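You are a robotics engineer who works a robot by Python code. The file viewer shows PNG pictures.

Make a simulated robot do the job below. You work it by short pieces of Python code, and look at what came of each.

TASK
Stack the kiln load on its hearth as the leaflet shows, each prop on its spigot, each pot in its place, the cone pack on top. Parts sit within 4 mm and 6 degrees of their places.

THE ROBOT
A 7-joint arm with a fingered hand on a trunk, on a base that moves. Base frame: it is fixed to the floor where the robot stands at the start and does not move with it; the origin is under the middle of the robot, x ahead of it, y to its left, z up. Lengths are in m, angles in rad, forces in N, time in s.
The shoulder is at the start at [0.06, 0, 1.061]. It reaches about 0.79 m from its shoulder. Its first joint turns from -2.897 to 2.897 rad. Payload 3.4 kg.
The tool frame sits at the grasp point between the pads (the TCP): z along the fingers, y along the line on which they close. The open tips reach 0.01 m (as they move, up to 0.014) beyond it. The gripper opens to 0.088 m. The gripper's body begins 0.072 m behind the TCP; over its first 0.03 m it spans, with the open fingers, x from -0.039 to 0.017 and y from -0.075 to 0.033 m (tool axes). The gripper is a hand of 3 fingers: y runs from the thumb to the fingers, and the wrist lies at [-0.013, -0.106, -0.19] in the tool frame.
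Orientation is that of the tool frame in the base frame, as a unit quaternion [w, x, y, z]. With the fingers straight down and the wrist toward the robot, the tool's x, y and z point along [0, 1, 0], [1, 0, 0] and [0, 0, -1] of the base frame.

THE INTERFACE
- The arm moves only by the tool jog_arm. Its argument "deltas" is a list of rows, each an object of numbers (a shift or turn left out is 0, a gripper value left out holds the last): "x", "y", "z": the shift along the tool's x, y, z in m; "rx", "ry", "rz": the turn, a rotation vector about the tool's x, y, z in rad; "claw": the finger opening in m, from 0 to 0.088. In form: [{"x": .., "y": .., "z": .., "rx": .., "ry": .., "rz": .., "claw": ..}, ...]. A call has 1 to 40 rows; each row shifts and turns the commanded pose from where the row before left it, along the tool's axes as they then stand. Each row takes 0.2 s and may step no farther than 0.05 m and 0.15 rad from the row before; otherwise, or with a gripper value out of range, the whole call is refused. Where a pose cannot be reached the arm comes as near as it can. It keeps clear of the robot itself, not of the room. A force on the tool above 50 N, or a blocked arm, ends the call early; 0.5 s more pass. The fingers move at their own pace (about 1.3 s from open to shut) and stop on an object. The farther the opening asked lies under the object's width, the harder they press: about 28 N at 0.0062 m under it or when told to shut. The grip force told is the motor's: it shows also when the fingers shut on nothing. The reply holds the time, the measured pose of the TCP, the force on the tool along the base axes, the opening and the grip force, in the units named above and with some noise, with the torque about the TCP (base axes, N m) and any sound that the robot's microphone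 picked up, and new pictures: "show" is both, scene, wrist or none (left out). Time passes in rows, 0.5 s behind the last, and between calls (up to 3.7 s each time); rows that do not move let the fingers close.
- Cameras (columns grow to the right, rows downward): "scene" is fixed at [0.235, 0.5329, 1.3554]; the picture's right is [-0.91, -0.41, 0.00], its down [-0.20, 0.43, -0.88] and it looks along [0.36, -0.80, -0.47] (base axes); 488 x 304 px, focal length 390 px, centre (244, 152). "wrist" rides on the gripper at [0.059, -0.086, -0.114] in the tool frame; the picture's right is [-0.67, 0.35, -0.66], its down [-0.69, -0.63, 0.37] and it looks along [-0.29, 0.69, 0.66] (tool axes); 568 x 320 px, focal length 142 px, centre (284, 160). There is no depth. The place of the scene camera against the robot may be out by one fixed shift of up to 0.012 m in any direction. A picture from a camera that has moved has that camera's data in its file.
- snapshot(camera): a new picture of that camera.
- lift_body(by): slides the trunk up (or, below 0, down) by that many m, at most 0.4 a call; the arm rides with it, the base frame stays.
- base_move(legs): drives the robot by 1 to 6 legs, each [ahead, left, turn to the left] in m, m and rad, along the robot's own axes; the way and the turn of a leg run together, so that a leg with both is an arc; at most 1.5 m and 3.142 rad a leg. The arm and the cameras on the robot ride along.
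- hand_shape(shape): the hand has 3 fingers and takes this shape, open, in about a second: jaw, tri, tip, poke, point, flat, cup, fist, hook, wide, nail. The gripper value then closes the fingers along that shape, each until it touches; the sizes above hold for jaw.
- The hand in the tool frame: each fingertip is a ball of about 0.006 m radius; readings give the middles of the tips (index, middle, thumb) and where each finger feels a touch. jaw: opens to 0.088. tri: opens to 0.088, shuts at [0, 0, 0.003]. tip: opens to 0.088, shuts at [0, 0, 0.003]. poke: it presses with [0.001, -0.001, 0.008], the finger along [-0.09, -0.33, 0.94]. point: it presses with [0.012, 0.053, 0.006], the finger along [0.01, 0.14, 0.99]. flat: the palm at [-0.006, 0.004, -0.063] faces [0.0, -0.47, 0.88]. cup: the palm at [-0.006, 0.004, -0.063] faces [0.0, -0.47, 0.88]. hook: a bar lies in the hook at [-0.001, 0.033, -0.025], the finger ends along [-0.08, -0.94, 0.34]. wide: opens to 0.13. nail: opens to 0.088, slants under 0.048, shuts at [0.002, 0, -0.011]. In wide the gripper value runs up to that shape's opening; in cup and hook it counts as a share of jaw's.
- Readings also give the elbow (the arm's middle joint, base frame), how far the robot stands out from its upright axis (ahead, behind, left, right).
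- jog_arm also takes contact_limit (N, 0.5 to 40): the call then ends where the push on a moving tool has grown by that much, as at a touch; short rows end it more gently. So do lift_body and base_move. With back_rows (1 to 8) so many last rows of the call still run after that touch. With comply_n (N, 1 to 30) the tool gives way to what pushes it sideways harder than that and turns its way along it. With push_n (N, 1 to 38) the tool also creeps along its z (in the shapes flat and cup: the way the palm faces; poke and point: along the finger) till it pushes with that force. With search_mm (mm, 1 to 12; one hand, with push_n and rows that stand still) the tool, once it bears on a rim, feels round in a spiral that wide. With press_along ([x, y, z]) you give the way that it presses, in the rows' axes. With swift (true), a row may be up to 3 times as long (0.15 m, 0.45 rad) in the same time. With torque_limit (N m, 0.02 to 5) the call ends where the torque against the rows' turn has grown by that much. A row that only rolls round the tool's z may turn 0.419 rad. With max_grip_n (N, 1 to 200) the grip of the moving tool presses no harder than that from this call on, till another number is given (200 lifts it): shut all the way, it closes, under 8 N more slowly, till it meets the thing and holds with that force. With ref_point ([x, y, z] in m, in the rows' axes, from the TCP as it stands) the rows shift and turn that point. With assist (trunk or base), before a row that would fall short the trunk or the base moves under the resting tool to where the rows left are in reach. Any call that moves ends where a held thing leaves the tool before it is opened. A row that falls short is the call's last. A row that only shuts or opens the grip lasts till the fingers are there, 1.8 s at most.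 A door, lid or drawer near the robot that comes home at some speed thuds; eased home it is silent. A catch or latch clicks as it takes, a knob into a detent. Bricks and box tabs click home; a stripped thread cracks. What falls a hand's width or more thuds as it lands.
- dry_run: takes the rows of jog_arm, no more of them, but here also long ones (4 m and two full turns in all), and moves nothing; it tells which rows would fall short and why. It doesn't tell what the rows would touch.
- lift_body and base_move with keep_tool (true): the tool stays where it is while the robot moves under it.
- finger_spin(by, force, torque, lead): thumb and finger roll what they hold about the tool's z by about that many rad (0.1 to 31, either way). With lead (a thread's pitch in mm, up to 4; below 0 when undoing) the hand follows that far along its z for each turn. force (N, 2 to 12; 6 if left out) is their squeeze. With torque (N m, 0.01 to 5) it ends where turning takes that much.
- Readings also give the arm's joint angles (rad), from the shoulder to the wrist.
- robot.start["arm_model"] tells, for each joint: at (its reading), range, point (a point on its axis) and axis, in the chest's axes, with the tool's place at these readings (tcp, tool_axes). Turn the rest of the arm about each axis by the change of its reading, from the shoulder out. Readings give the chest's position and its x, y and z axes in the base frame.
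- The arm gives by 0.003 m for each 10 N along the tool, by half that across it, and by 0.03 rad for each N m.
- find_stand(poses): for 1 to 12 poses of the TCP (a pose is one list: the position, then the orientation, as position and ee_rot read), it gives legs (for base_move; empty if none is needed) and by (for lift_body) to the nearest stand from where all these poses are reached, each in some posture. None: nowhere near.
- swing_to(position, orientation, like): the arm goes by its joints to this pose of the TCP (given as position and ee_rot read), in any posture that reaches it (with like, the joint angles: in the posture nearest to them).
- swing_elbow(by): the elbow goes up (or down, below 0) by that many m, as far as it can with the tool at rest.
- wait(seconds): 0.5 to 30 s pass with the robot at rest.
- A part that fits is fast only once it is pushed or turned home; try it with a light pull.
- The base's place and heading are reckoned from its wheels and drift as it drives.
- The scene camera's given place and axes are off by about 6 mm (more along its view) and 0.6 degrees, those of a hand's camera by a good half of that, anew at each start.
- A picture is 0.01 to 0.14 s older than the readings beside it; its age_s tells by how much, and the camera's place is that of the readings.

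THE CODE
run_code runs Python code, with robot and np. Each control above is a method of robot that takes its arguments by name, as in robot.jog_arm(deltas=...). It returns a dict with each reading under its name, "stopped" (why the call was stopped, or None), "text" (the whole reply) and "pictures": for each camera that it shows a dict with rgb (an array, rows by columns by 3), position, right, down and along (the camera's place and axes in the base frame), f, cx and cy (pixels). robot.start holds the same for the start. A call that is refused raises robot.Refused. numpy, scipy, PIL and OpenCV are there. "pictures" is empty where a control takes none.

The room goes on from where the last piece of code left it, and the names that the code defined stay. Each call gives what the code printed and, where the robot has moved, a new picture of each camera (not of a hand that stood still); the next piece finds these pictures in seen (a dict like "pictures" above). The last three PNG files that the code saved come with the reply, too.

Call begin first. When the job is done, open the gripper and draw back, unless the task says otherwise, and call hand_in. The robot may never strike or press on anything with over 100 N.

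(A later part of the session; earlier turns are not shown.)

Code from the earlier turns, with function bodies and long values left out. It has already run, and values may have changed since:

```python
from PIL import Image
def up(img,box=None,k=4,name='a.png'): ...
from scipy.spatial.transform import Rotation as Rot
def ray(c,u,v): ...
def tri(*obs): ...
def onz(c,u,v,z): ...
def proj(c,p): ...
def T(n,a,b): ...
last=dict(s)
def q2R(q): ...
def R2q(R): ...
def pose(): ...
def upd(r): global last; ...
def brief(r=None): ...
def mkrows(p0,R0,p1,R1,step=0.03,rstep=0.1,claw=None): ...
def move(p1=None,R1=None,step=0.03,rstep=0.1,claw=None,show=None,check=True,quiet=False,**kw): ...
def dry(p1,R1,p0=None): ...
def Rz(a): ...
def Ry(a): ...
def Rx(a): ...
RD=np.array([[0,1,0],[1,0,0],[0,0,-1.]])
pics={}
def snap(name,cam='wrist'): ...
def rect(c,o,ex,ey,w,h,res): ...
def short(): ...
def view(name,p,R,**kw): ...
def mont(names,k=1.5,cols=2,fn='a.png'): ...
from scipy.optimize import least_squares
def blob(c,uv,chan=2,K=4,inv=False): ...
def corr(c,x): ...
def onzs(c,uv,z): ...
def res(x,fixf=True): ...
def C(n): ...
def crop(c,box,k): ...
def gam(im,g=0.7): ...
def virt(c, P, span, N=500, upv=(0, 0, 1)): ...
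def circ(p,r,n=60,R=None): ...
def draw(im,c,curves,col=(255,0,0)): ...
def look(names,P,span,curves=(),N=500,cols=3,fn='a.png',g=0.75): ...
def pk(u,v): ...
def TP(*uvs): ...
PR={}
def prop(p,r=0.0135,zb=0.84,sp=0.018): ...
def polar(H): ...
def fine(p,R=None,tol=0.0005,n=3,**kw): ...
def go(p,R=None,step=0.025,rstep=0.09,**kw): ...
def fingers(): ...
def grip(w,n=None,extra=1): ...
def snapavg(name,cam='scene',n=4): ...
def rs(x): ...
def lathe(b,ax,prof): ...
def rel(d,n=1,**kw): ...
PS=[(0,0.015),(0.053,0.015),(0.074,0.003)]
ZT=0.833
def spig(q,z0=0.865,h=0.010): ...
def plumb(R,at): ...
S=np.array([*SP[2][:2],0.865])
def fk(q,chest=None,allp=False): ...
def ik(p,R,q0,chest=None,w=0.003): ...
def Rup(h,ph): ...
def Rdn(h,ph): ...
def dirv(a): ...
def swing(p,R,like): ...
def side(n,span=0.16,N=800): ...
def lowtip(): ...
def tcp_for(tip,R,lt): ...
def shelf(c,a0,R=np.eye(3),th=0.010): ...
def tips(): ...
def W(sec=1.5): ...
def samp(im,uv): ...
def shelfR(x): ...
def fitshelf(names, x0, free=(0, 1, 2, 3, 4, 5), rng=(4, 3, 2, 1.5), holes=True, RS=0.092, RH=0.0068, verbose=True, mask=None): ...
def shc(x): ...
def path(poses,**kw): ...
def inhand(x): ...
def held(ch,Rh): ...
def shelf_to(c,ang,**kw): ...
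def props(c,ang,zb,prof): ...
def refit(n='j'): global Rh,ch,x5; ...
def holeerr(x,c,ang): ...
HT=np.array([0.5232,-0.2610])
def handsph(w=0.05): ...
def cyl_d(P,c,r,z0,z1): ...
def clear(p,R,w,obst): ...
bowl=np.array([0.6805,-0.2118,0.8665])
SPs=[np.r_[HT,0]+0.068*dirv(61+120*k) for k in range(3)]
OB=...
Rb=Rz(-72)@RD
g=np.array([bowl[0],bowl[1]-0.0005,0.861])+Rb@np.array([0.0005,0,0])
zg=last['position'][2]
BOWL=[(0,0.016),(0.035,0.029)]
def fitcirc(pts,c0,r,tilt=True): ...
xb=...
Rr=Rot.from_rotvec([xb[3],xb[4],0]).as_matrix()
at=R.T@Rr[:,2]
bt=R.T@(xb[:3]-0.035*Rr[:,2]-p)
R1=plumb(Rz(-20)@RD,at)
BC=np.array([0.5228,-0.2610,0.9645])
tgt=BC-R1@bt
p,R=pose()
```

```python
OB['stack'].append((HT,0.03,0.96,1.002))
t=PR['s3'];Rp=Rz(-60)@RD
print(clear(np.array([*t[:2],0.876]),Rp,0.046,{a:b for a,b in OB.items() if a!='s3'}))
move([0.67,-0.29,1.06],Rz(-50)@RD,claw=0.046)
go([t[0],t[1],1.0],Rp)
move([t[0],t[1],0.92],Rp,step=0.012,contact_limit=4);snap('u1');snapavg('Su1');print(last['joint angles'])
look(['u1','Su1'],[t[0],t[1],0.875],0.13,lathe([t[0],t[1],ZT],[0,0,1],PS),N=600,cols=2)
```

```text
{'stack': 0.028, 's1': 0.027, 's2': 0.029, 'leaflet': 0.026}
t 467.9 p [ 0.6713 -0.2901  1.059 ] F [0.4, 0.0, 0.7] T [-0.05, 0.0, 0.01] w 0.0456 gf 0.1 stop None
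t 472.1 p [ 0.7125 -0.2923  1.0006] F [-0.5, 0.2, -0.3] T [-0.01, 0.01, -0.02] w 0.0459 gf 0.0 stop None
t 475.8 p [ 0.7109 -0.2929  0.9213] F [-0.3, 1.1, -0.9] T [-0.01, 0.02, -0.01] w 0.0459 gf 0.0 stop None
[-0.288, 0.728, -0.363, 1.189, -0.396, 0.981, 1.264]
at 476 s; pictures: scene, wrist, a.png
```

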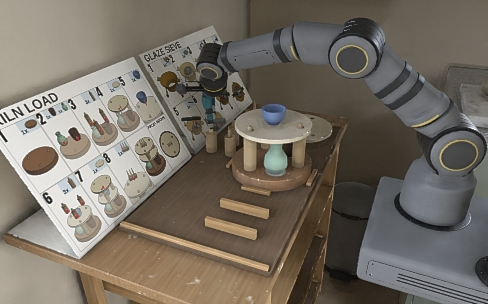

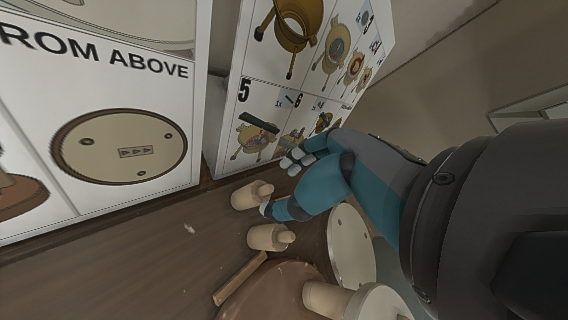

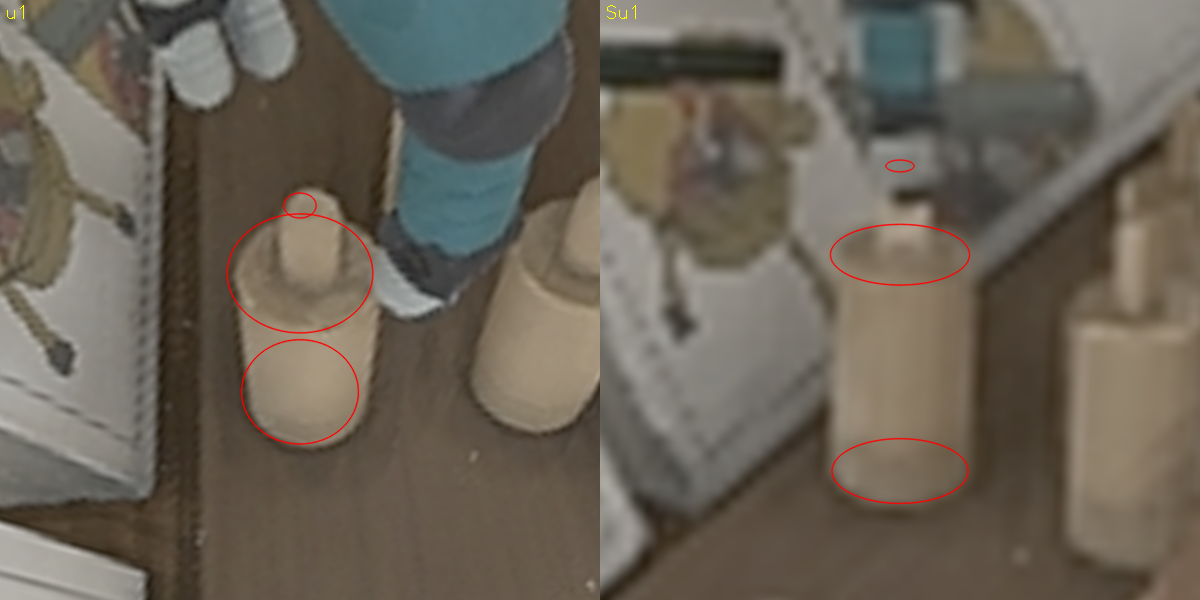

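```python
t=PR['s3']=np.array([0.7099,-0.2928,0.887])
def pick_short(t,Rp):
    global zg
    g=np.array([t[0],t[1],0.875])+Rp@np.array([0.001,0.001,0])
    r=move(g,Rp,step=0.008,contact_limit=4)
    if r['stopped']: raise RuntimeError('touch')
    grip(0.0,14,4);zg=last['position'][2]
    rel([0,0,0.03],4,contact_limit=6);tips()
    if last['stopped']: raise RuntimeError('touch')
    rel([0,0,0.155],12);tips();print(short()[1:])
def show_held(n,prof):
    snap(n);snapavg('S'+n);p,R=pose()
    look([n,'S'+n],p-[0,0,0.008],0.11,lathe(p+R@np.array([-0.001,-0.0015,zg-ZT]),[0,0,1],prof),N=700,cols=2)
pick_short(t,Rp)
move([0.62,-0.22,1.07],Rz(-29)@RD,step=0.015,rstep=0.06)
show_held('u2',PS)
```

```text
t 478.3 p [ 0.711  -0.2932  0.8733] F [-0.1, 0.5, 0.1] T [0.02, -0.02, 0.01] w 0.0459 gf 0.0 stop None
t 480.5 p [ 0.7111 -0.2929  0.8731] F [-0.1, -0.2, -0.1] T [0.0, -0.01, 0.0] w 0.0205 gf 14.3 stop None
['fingertips: [[0.006, 0.0158, 0.0034], [-0.0097, 0.0148, 0.004], [-0.0001, -0.019, 0.0017]]', 'touch: [[0.0054, 0.013, 0.0034], [-0.0085, 0.0123, 0.0027], [-0.0001, -0.0163, 0.002]]']
t 482.4 p [ 0.7118 -0.2923  0.9043] F [0.3, 0.8, -0.2] T [0.03, 0.01, 0.0] w 0.0205 gf 13.3 stop None
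['fingertips: [[0.006, 0.0158, 0.0034], [-0.0097, 0.0148, 0.004], [-0.0001, -0.019, 0.0017]]', 'touch: [[0.0052, 0.013, 0.003], [-0.0086, 0.0126, 0.0031], [-0.0002, -0.0157, 0.0023]]']
t 485.4 p [ 0.7113 -0.2924  1.0604] F [0.3, -0.1, -1.9] T [0.0, -0.02, 0.03] w 0.0215 gf 14.0 stop None
['fingertips: [[0.0043, 0.0157, 0.0024], [-0.0097, 0.0148, 0.004], [0.0001, -0.0202, 0.0012]]', 'touch: [[0.0021, 0.0129, 0.0041], [-0.0082, 0.0112, 0.0025], [0.0002, -0.0161, 0.002]]']
[]
t 487.9 p [ 0.6195 -0.2217  1.0689] F [-1.3, 0.4, 0.2] T [0.02, -0.01, -0.01] w 0.0215 gf 14.7 stop None
at 488 s; pictures: scene, wrist, a.png
```

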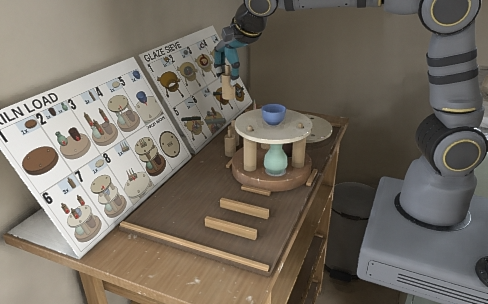

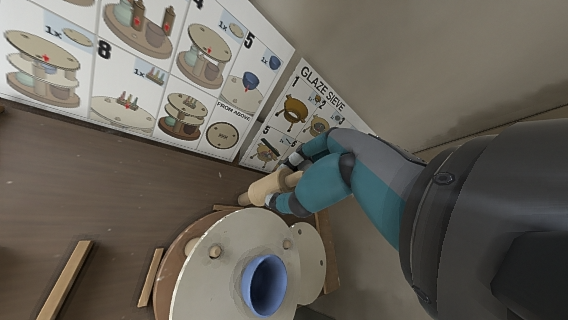

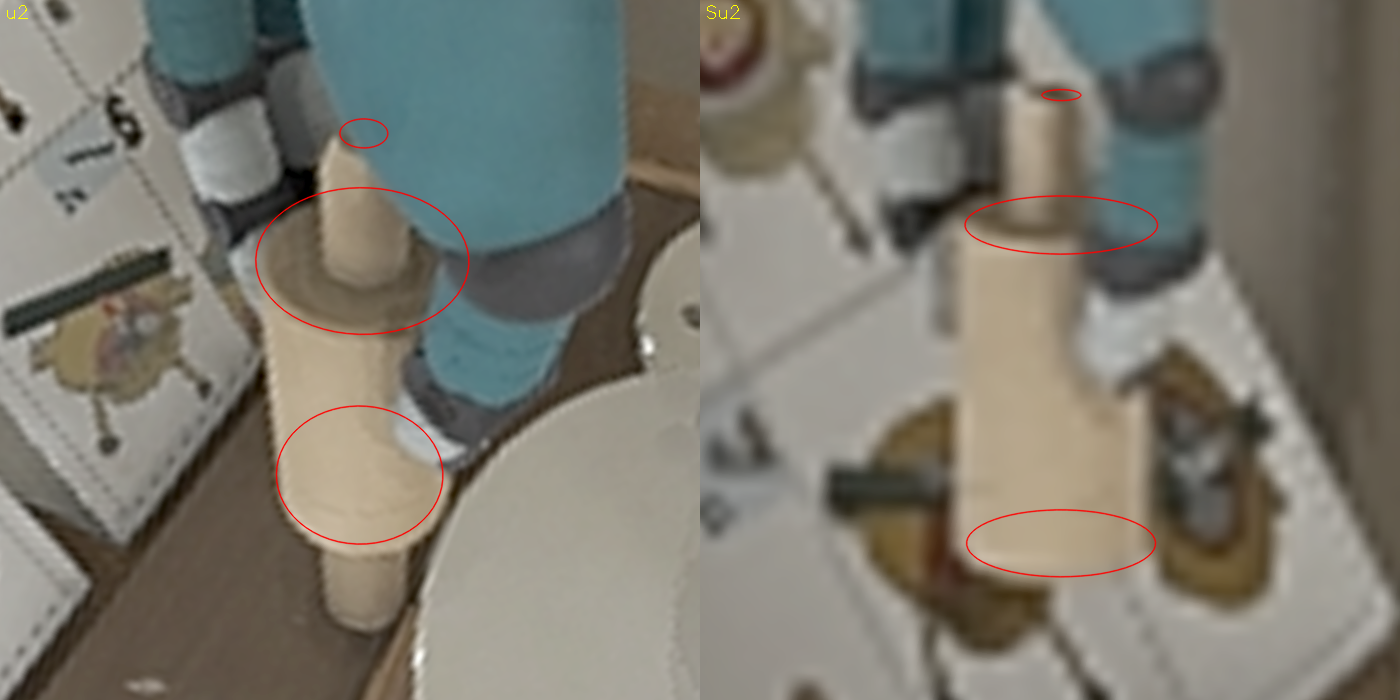

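```python
def hover(k,R1,bt,n):
    global S,tgt
    S=np.array([*SPs[k][:2],0.9645]);tgt=S-R1@bt
    go([tgt[0],tgt[1],1.065],R1,step=0.015,rstep=0.06)
    move(tgt+[0,0,0.018],R1,step=0.01);tips();print(last['joint angles'],last['position']-tgt)
    snap(n);snapavg('S'+n);p,R=pose()
    look([n,'S'+n],S+[0,0,0.025],0.13,lathe(p+R@bt,[0,0,1],PS)+sum([spig(q,0.9645,0.011) for q in SPs],[])+[circ(BC,0.092)],N=700,cols=2)
bt=np.array([0.0,-0.0025,0.040]);R1=Rz(-29)@RD
hover(0,R1,bt,'u3')
```

```text
t 491.5 p [ 0.559  -0.2033  1.0665] F [-0.1, 0.3, -1.0] T [0.01, 0.02, 0.03] w 0.0215 gf 14.0 stop None
['touch: [[0.0029, 0.0129, 0.0034], [-0.0082, 0.0125, 0.003], [-0.0008, -0.0164, 0.0018]]']
t 493.3 p [ 0.557  -0.2027  1.0238] F [-0.3, -0.3, -0.7] T [-0.01, 0.01, -0.02] w 0.0215 gf 14.2 stop None
['fingertips: [[0.0043, 0.0157, 0.0024], [-0.0097, 0.0148, 0.004], [-0.001, -0.0199, 0.0017]]', 'touch: [[0.0039, 0.0129, 0.0025], [-0.0082, 0.012, 0.0031], [-0.0011, -0.0159, 0.0018]]']
[-0.433, -0.094, -0.18, 1.932, -0.583, 0.887, 1.031] [-0.0014  0.      0.0193]
at 493 s; pictures: scene, wrist, a.png
```

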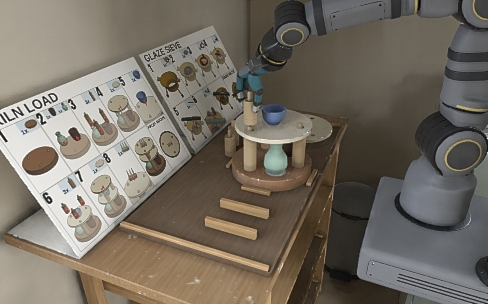

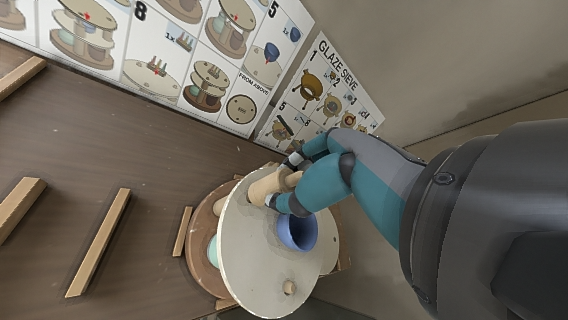

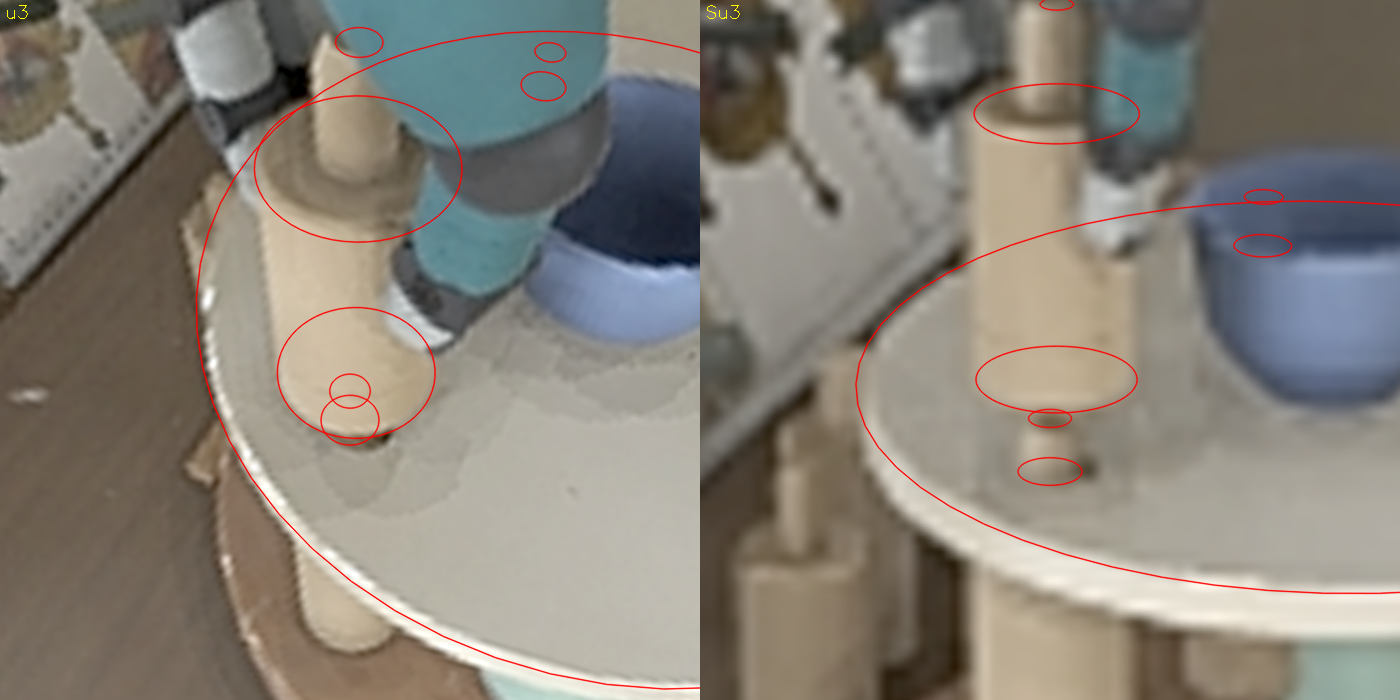

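```python
def seat(d,n):
    rel([d[0],d[1],-0.004])
    rel([0,0,-0.020],10,contact_limit=4);W(1);print('expected z',tgt[2])
    snap(n);snapavg('S'+n)
    look([n,'S'+n],S+[0,0,0.025],0.13,lathe(S,[0,0,1],PS),N=600,cols=2)
seat([0.0008,0.0003],'u4')
```

```text
t 494.2 p [ 0.5581 -0.2021  1.0174] F [0.0, -0.9, -1.0] T [0.0, -0.02, 0.03] w 0.0215 gf 14.7 stop None
t 496.7 p [ 0.5591 -0.2023  1.0049] F [-0.2, 0.6, 1.9] T [0.01, -0.03, 0.02] w 0.0218 gf 13.6 stop stopped in row 10: the force on the tool changed by as much as was asked; the commanded pose now lies on the row's line, as far along as the tool got
meanF [0.33, 0.55, 1.43] T [0.0, 0.01, 0.03] p [0.5591, -0.2024, 1.005] w 0.0218 gf 14.1
expected z 1.0045
at 498 s; pictures: scene, wrist, a.png
```

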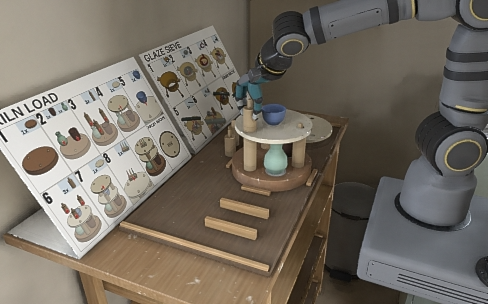

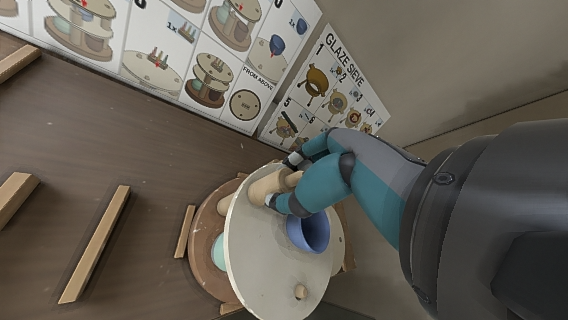

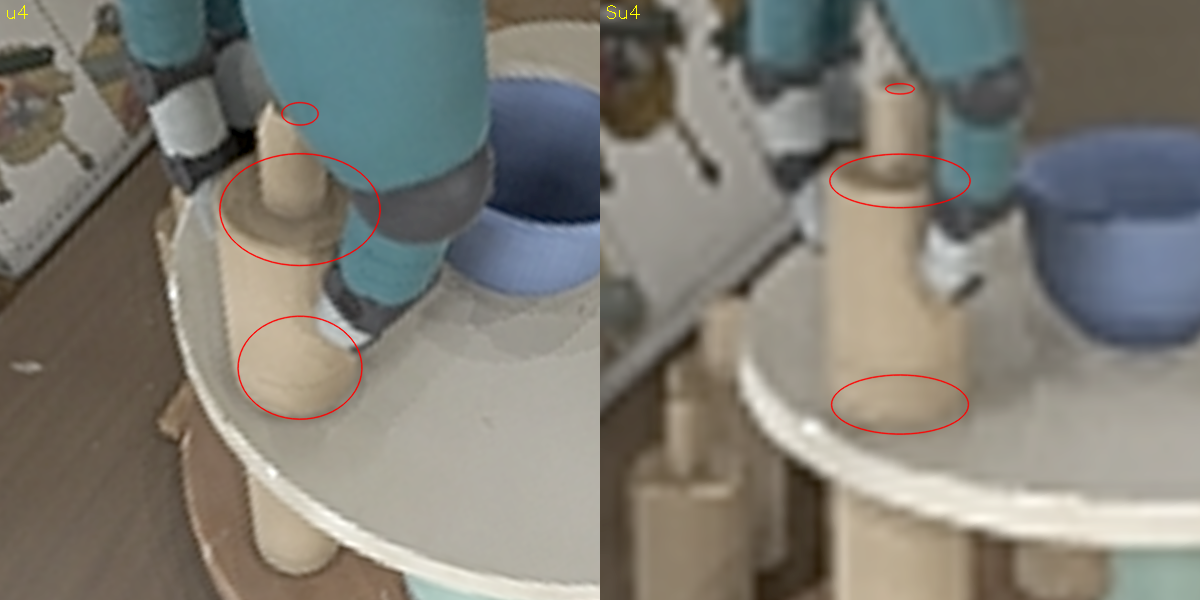

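```python
grip(0.031,None,1);grip(0.044,None,1)
rel([0,0,0.08],6)
OB.pop('s3');OB['stack']+=[(SPs[0],0.015,0.96,1.018),(SPs[0],0.006,0.96,1.04)]
def armclear():
    p,R,pts=fk(last['joint angles'],None,True);e=np.array(last['elbow']);w=pts[5]
    P=e+np.linspace(0,1,20)[:,None]*(w-e);return round(float(min(cyl_d(P,*o).min() for o in OB['stack'])-0.05),3)
t=PR['s2'];Rp=Rz(55)@RD
print(clear(np.array([*t[:2],0.875]),Rp,0.046,{a:b for a,b in OB.items() if a!='s2'}))
move([0.62,-0.32,1.09],Rz(20)@RD,claw=0.046)
move([0.66,-0.35,1.04],Rp);print(short())
go([t[0],t[1],1.0],Rp);print(armclear(),last['elbow'])
move([t[0],t[1],0.92],Rp,step=0.012,contact_limit=4);snap('u1');snapavg('Su1');print(last['joint angles'],armclear(),last['elbow'])
look(['u1','Su1'],[t[0],t[1],0.875],0.13,lathe([t[0],t[1],ZT],[0,0,1],PS),N=600,cols=2)
```

```text
t 499.0 p [ 0.559  -0.2025  1.0044] F [-1.1, 0.0, -0.8] T [0.01, 0.03, 0.0] w 0.0306 gf 0.0 stop None
['fingertips: [[0.0049, 0.021, 0.0029], [-0.0094, 0.0217, 0.0041], [-0.0009, -0.0228, 0.0018]]']
t 500.0 p [ 0.5591 -0.2025  1.0045] F [0.3, 0.7, 0.3] T [0.0, 0.03, 0.0] w 0.0422 gf 0.0 stop None
['fingertips: [[0.0048, 0.0274, 0.003], [-0.0099, 0.0282, 0.0039], [0.0001, -0.0277, 0.0019]]']
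t 501.8 p [ 0.5586 -0.2015  1.0837] F [0.8, 1.1, 0.1] T [-0.03, 0.02, 0.0] w 0.0422 gf 0.1 stop None
{'stack': 0.022, 's1': 0.016, 'leaflet': 0.052}
t 504.2 p [ 0.6216 -0.32    1.0924] F [-0.1, 0.2, 0.4] T [0.02, 0.01, 0.0] w 0.0446 gf 0.0 stop None
t 506.3 p [ 0.6567 -0.352   1.0382] F [-0.1, 0.9, 0.1] T [0.03, 0.02, 0.01] w 0.0446 gf 0.1 stop None
  off target by [-0.0033 -0.002  -0.0018] 0.009
[]
t 509.2 p [ 0.6727 -0.3489  1.0002] F [0.0, -0.2, 0.4] T [0.05, -0.01, -0.01] w 0.0446 gf 0.0 stop None
0.143 [0.3452, -0.3011, 1.1624]
t 512.9 p [ 0.671  -0.3489  0.9188] F [-0.1, -0.1, 0.2] T [0.03, 0.0, 0.02] w 0.0446 gf 0.0 stop None
[0.206, 0.796, -0.36, 1.08, 0.935, 1.318, -1.679] 0.105 [0.3509, -0.2924, 1.1587]
at 513 s; pictures: scene, wrist, a.png
```

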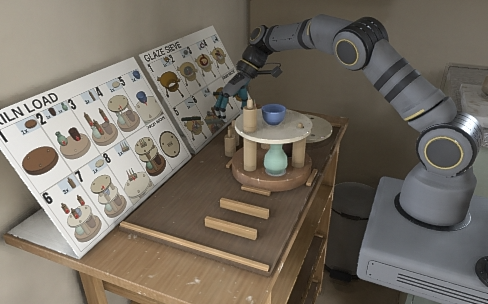

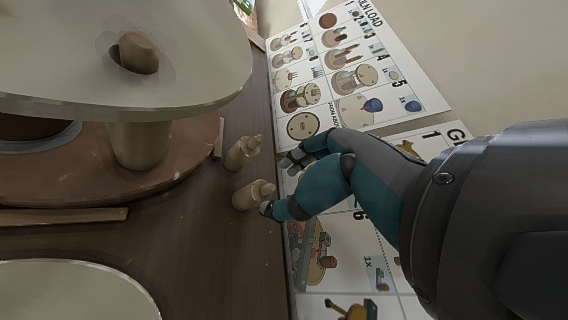

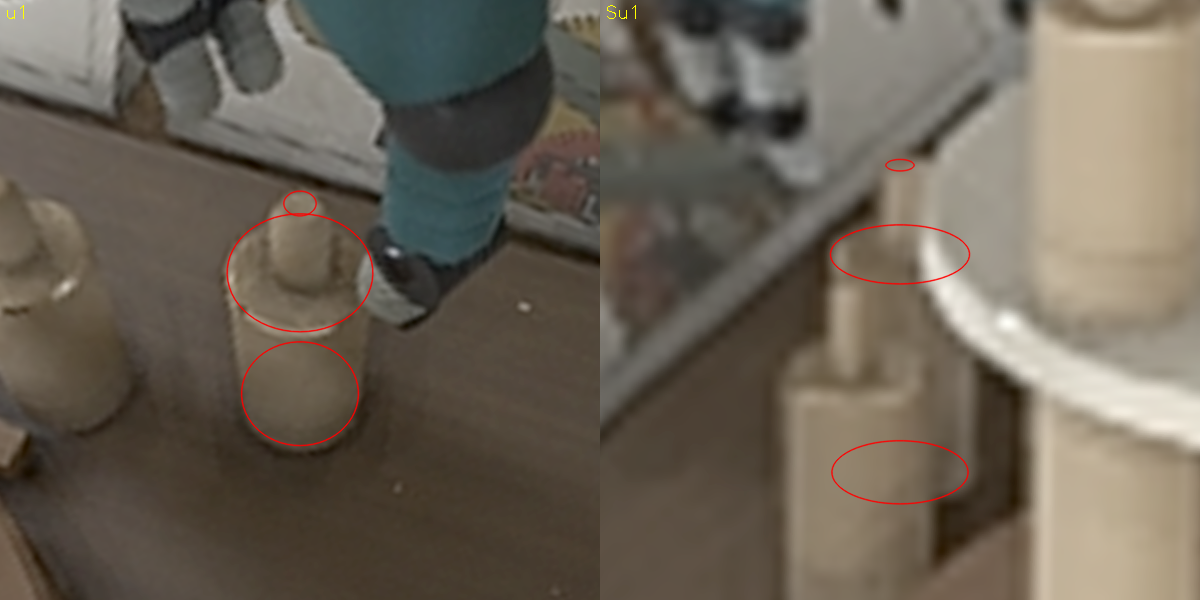

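```python
def camends(n,L=0.045):
    c=pics[n];p,R=c['tp'],c['tR'];o=p+R@np.array([0.059,-0.086,-0.114]);r=R@np.array([-0.67,0.35,-0.66]);return o,[np.array([o-L*r,o+L*r])]
ims=[]
for n in ['Su1','Sn1','Sh1']:
    o,cv=camends(n);v=virt(C(n),o,0.2,600);im=np.ascontiguousarray(gam(v['rgb'],0.6));draw(im,v,cv+[circ(o,0.002)]);ims.append(im)
Image.fromarray(np.hstack(ims)).save('a.png')
```

```text
at 513 s; pictures: a.png
```

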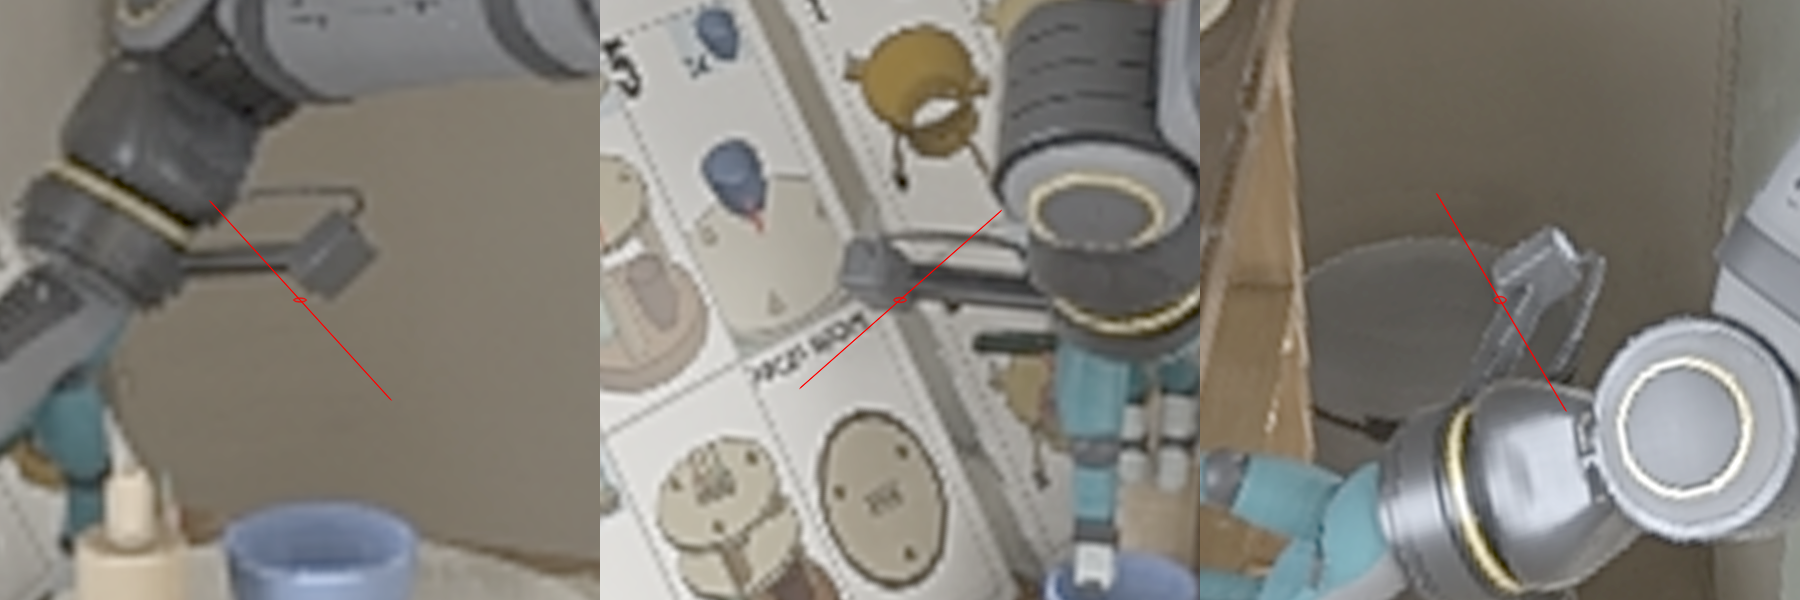

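```python
t=PR['s2']=np.array([0.6706,-0.3505,0.887])
pick_short(t,Rp)
move([0.62,-0.34,1.10],Rz(25)@RD,step=0.015,rstep=0.06)
move([0.52,-0.32,1.10],Rz(-20)@RD,step=0.015,rstep=0.06)
upd(robot.lift_body(by=-0.08,keep_tool=True));brief();print(last['joint angles'],last['elbow'])
show_held('u2',PS)
```

```text
t 515.2 p [ 0.6701 -0.3499  0.876 ] F [-0.9, -0.4, 0.5] T [-0.02, 0.0, 0.0] w 0.0446 gf 0.1 stop None
t 517.3 p [ 0.6705 -0.3501  0.8757] F [-0.5, 0.9, -0.1] T [-0.05, 0.01, 0.05] w 0.0216 gf 9.8 stop None
['fingertips: [[0.005, 0.0161, 0.0029], [-0.0092, 0.0159, 0.0035], [-0.0002, -0.0195, 0.0035]]', 'touch: [[0.0037, 0.0134, 0.003], [-0.0072, 0.013, 0.0028], [-0.0009, -0.0159, 0.0029]]']
t 519.1 p [ 0.6713 -0.352   0.9047] F [-0.1, -0.1, -0.8] T [-0.05, -0.02, -0.01] w 0.0216 gf 13.9 stop None
['fingertips: [[0.005, 0.0161, 0.0029], [-0.0099, 0.0161, 0.0035], [0.0003, -0.0192, 0.0025]]', 'touch: [[0.0028, 0.0127, 0.0031], [-0.0088, 0.013, 0.0037], [-0.0018, -0.016, 0.0024]]']
t 522.1 p [ 0.6713 -0.3516  1.0609] F [-0.3, 0.1, -0.6] T [0.02, -0.02, 0.01] w 0.0216 gf 14.0 stop None
['fingertips: [[0.005, 0.0161, 0.0029], [-0.0099, 0.0161, 0.0035], [0.0003, -0.0192, 0.0025]]', 'touch: [[0.0029, 0.013, 0.003], [-0.0079, 0.0131, 0.0038], [-0.0006, -0.0153, 0.0011]]']
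[]
t 524.4 p [ 0.6202 -0.3391  1.0986] F [-0.4, -1.0, -0.1] T [-0.01, -0.01, 0.0] w 0.0216 gf 14.1 stop None
t 527.8 p [ 0.5184 -0.3209  1.1002] F [-0.4, -0.1, -0.4] T [0.03, 0.01, 0.0] w 0.0217 gf 14.2 stop None
t 529.6 p [ 0.5177 -0.3205  1.1007] F [0.5, -0.1, -0.2] T [-0.01, -0.02, -0.01] w 0.0216 gf 14.3 stop None
[-0.202, -0.22, -0.33, 1.525, -0.201, 1.197, 0.211] [0.1264, -0.2499, 1.177]
at 530 s; pictures: scene, wrist, a.png
```

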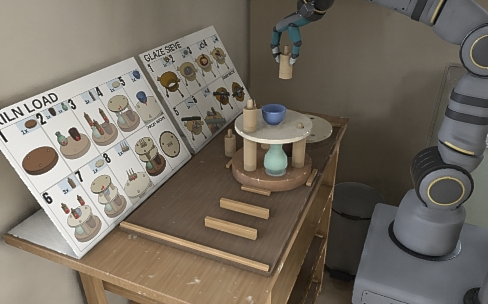

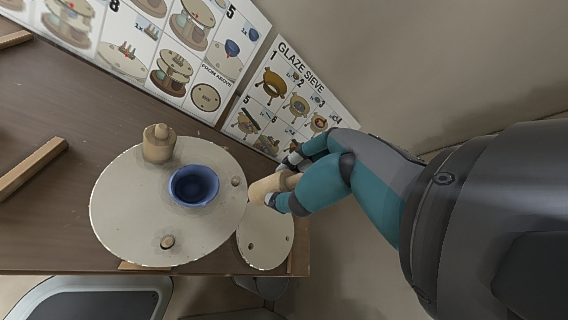

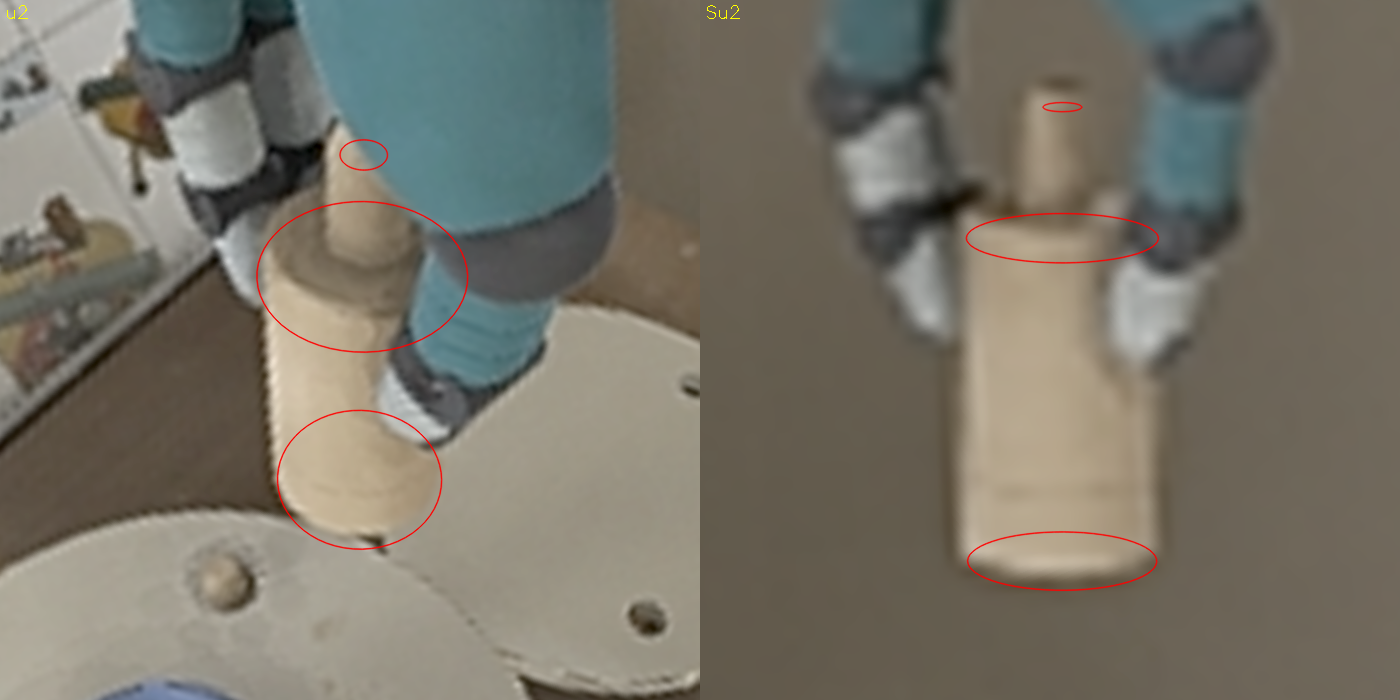

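```python
top=TP((365,247),(1055,212));bot=TP((358,468),(1059,548))
p,R=pose();print(R.T@(top-p),R.T@(bot-p))
bt=np.array([-0.0008,-0.001,0.040]);R1=Rz(-45)@RD
print(clear(np.array([*SPs[2][:2],1.0045]),R1,0.04,{'bowl':[(HT,0.03,0.96,1.002)],'p':OB['stack'][-2:]}))
S=np.array([*SPs[2][:2],0.9645]);print(dry(S-R1@bt,R1))
hover(2,R1,bt,'u3')
```

```text
[ 0.5169 -0.3223  1.1145] [0.0005, 0.0005]
[ 0.5163 -0.321   1.06  ] [0.0, 0.0]
[-0.0019 -0.0002 -0.0138] [-0.001  -0.0009  0.0407]
{'bowl': 0.004, 'p': 0.052, 'leaflet': 0.221}
every row is in reach
fingertips at the last pose, as now bent (base frame): [[0.575, -0.327, 1.002], [0.566, -0.338, 1.001], [0.547, -0.306, 1.003]]
t 534.8 p [ 0.5581 -0.3197  1.0642] F [0.9, -0.1, -0.6] T [-0.02, 0.05, -0.02] w 0.0216 gf 13.9 stop None
['touch: [[0.0031, 0.0125, 0.0026], [-0.0078, 0.0127, 0.0042], [-0.0012, -0.0152, 0.0018]]']
t 536.3 p [ 0.559  -0.3191  1.0233] F [0.0, -0.3, -1.0] T [0.01, 0.0, 0.0] w 0.0216 gf 14.1 stop None
['fingertips: [[0.005, 0.0161, 0.0029], [-0.0099, 0.0171, 0.0035], [0.0, -0.0197, 0.0023]]', 'touch: [[0.0032, 0.0129, 0.0026], [-0.0084, 0.0134, 0.0038], [-0.0002, -0.0144, 0.0031]]']
[-0.166, -0.072, -0.197, 1.651, -0.483, 1.107, 0.866] [-0.0005  0.0003  0.0188]
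at 536 s; pictures: scene, wrist, a.png
```

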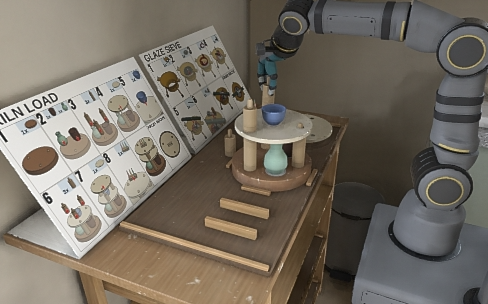

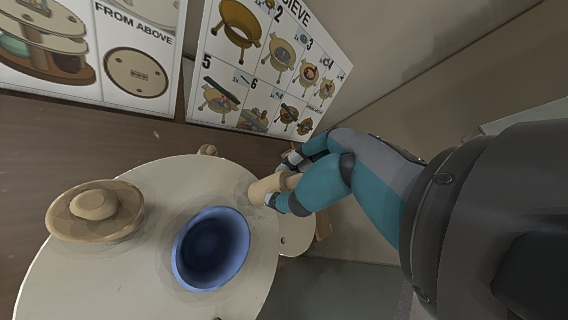

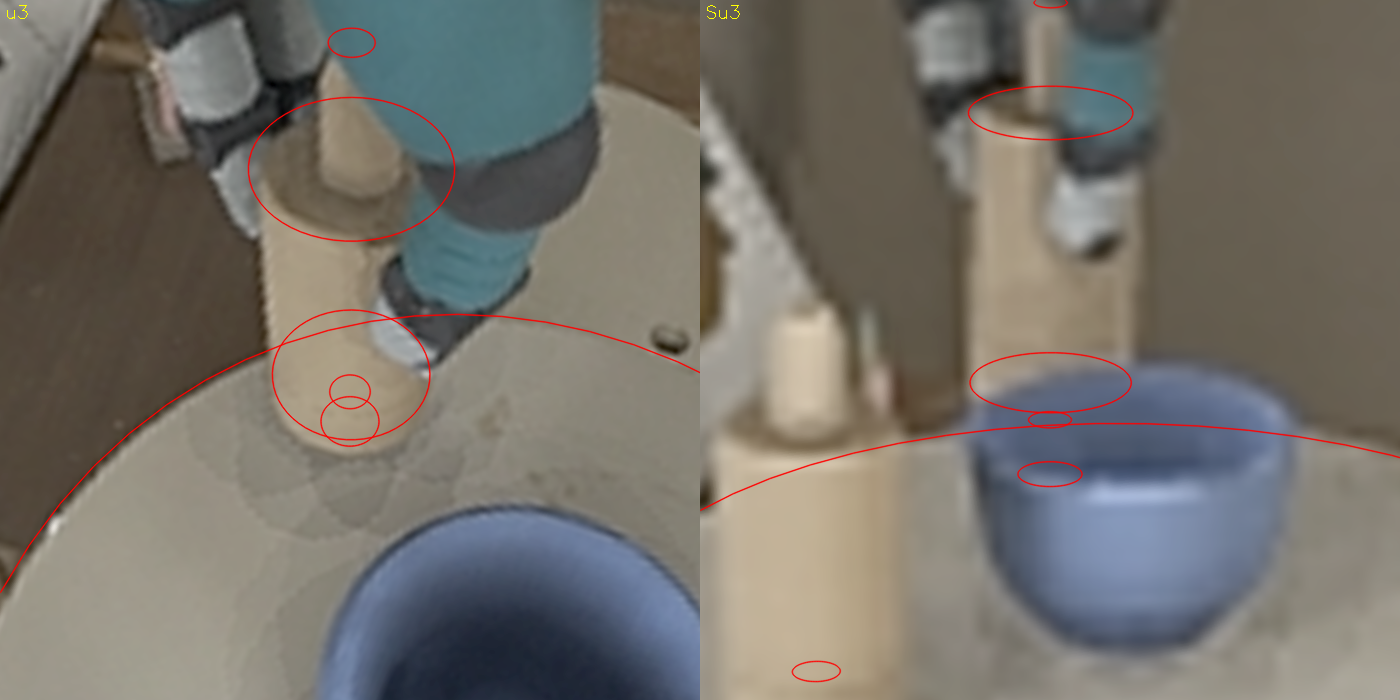

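```python
rel([0,0,0.06],5)
bt=np.array([0.0,-0.0025,0.040]);R1=Rz(-45)@RD
print(clear(np.array([*SPs[1][:2],1.0045]),R1,0.04,{'bowl':[(HT,0.03,0.96,1.002)],'p':OB['stack'][-2:]}))
S=np.array([*SPs[1][:2],0.9645]);print(S,dry(S-R1@bt,R1))
hover(1,R1,bt,'u3')
```

```text
t 538.0 p [ 0.5592 -0.3181  1.0819] F [0.5, -0.5, 0.1] T [0.01, 0.0, 0.01] w 0.0216 gf 14.2 stop None
{'bowl': 0.011, 'p': 0.083, 'leaflet': 0.309}
[ 0.4552 -0.2622  0.9645] every row is in reach
fingertips at the last pose, as now bent (base frame): [[0.472, -0.272, 1.003], [0.463, -0.283, 1.002], [0.444, -0.251, 1.004]]
t 540.3 p [ 0.4573 -0.2642  1.0651] F [-0.5, -0.2, -0.1] T [-0.01, -0.04, -0.02] w 0.0216 gf 14.1 stop None
['touch: [[0.0031, 0.0136, 0.0036], [-0.0082, 0.0127, 0.004], [-0.0005, -0.0148, 0.0026]]']
t 541.8 p [ 0.4576 -0.2649  1.0245] F [-0.6, 0.0, -0.2] T [0.02, -0.01, -0.01] w 0.0216 gf 14.0 stop None
['fingertips: [[0.005, 0.0161, 0.0029], [-0.0099, 0.0171, 0.0035], [0.0, -0.0197, 0.0023]]', 'touch: [[0.0028, 0.0131, 0.0033], [-0.008, 0.0128, 0.0038], [-0.0013, -0.0152, 0.0021]]']
[-0.202, -0.44, -0.021, 1.977, -0.553, 1.253, 1.044] [ 0.0006 -0.0009  0.02  ]
at 542 s; pictures: scene, wrist, a.png
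```

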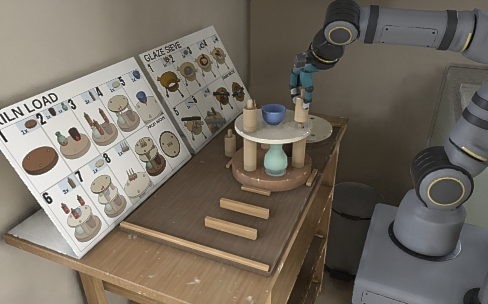

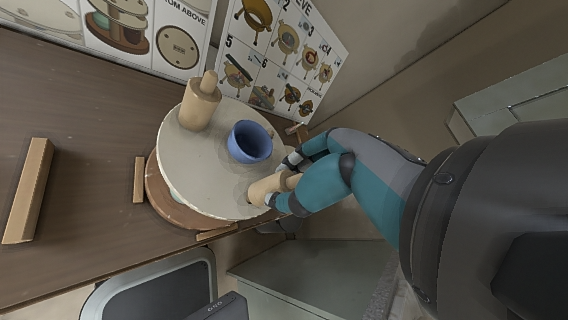

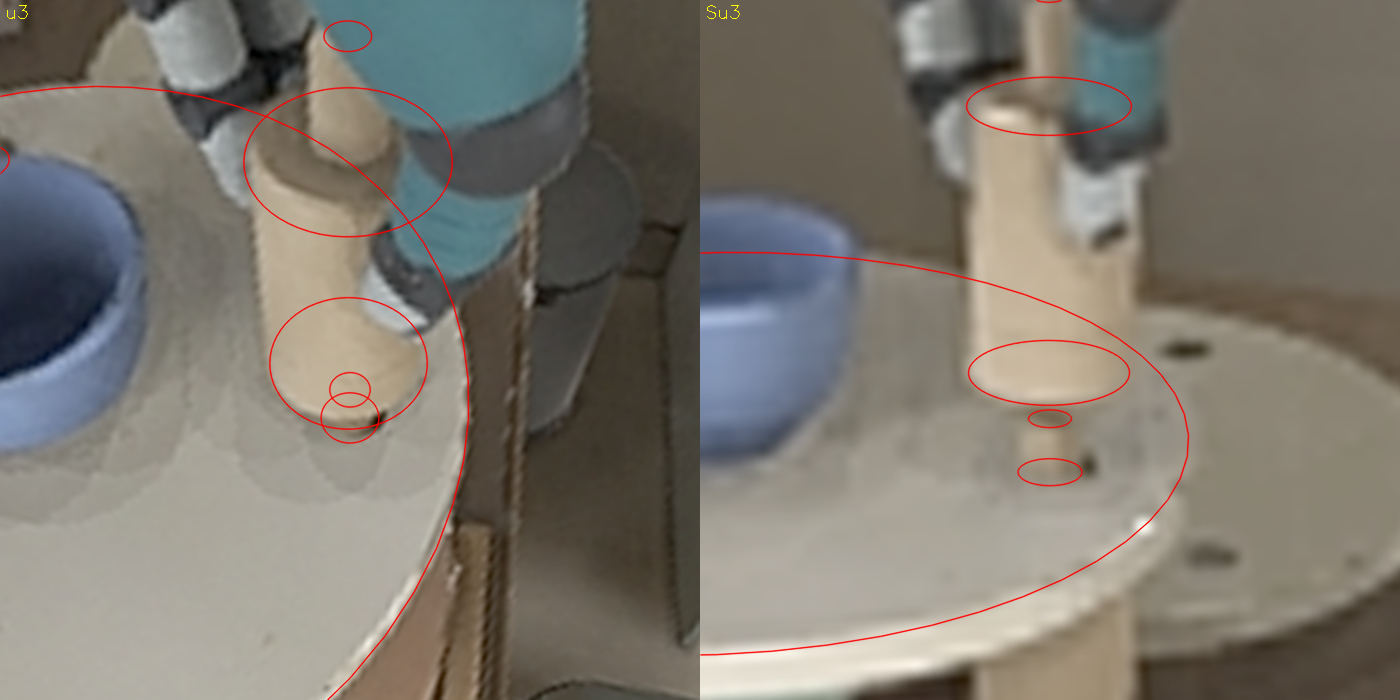

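```python
seat([0.0,0.0015],'u4')
```

```text
t 542.6 p [ 0.457  -0.2645  1.0194] F [-0.1, 0.0, -0.6] T [-0.02, 0.0, 0.0] w 0.0216 gf 13.9 stop None
t 544.9 p [ 0.457  -0.2623  1.0071] F [0.7, 0.8, 0.5] T [-0.01, 0.02, -0.04] w 0.0215 gf 13.9 stop stopped in row 9: the force on the tool changed by as much as was asked; the commanded pose now lies on the row's line, as far along as the tool got
meanF [0.02, 0.32, 0.68] T [0.02, 0.01, 0.0] p [0.4571, -0.2623, 1.0072] w 0.0215 gf 13.9
expected z 1.0045
at 546 s; pictures: scene, wrist, a.png
```

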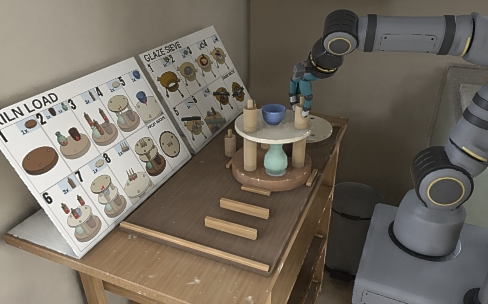

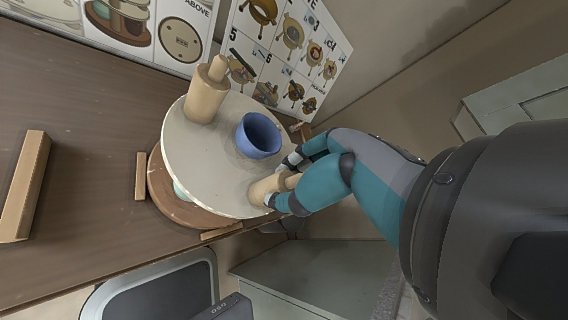

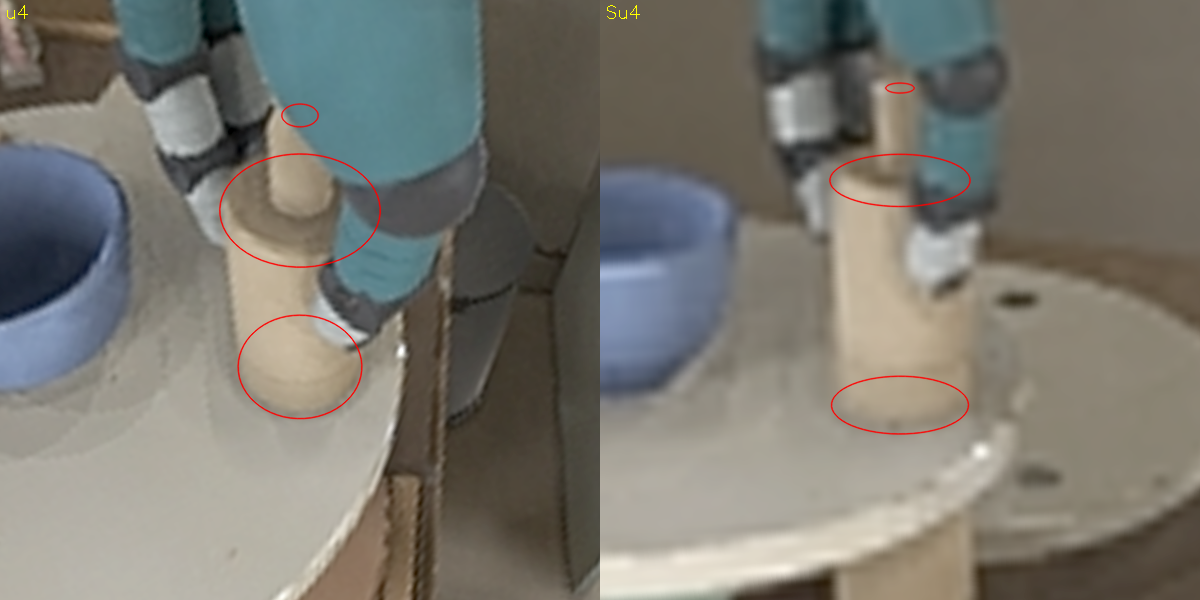

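```python
grip(0.031,None,1);grip(0.04,None,1)
rel([0,0,0.085],6)
snap('u5');snapavg('Su5')
cv=sum([lathe([*SPs[k][:2],0.9645],[0,0,1],PS) for k in (0,1)],[])
look(['u5','Su5'],BC+[-0.02,0.02,0.025],0.2,cv,N=800,cols=2)
```

```text
t 547.2 p [ 0.4568 -0.2627  1.0071] F [-0.8, -1.0, -0.3] T [0.01, -0.01, 0.04] w 0.0306 gf 0.1 stop None
['fingertips: [[0.0055, 0.0212, 0.003], [-0.0089, 0.021, 0.0039], [0.0005, -0.023, 0.0024]]']
t 548.2 p [ 0.4568 -0.2627  1.0071] F [0.2, 0.1, 0.0] T [0.01, 0.03, 0.02] w 0.0376 gf 0.1 stop None
['fingertips: [[0.0046, 0.0268, 0.0023], [-0.0087, 0.0248, 0.0042], [0.0002, -0.0261, 0.0024]]']
t 550.0 p [ 0.457  -0.2626  1.0925] F [0.1, -0.8, -0.9] T [0.01, -0.01, 0.0] w 0.0376 gf 0.0 stop None
at 550 s; pictures: scene, wrist, a.png
```

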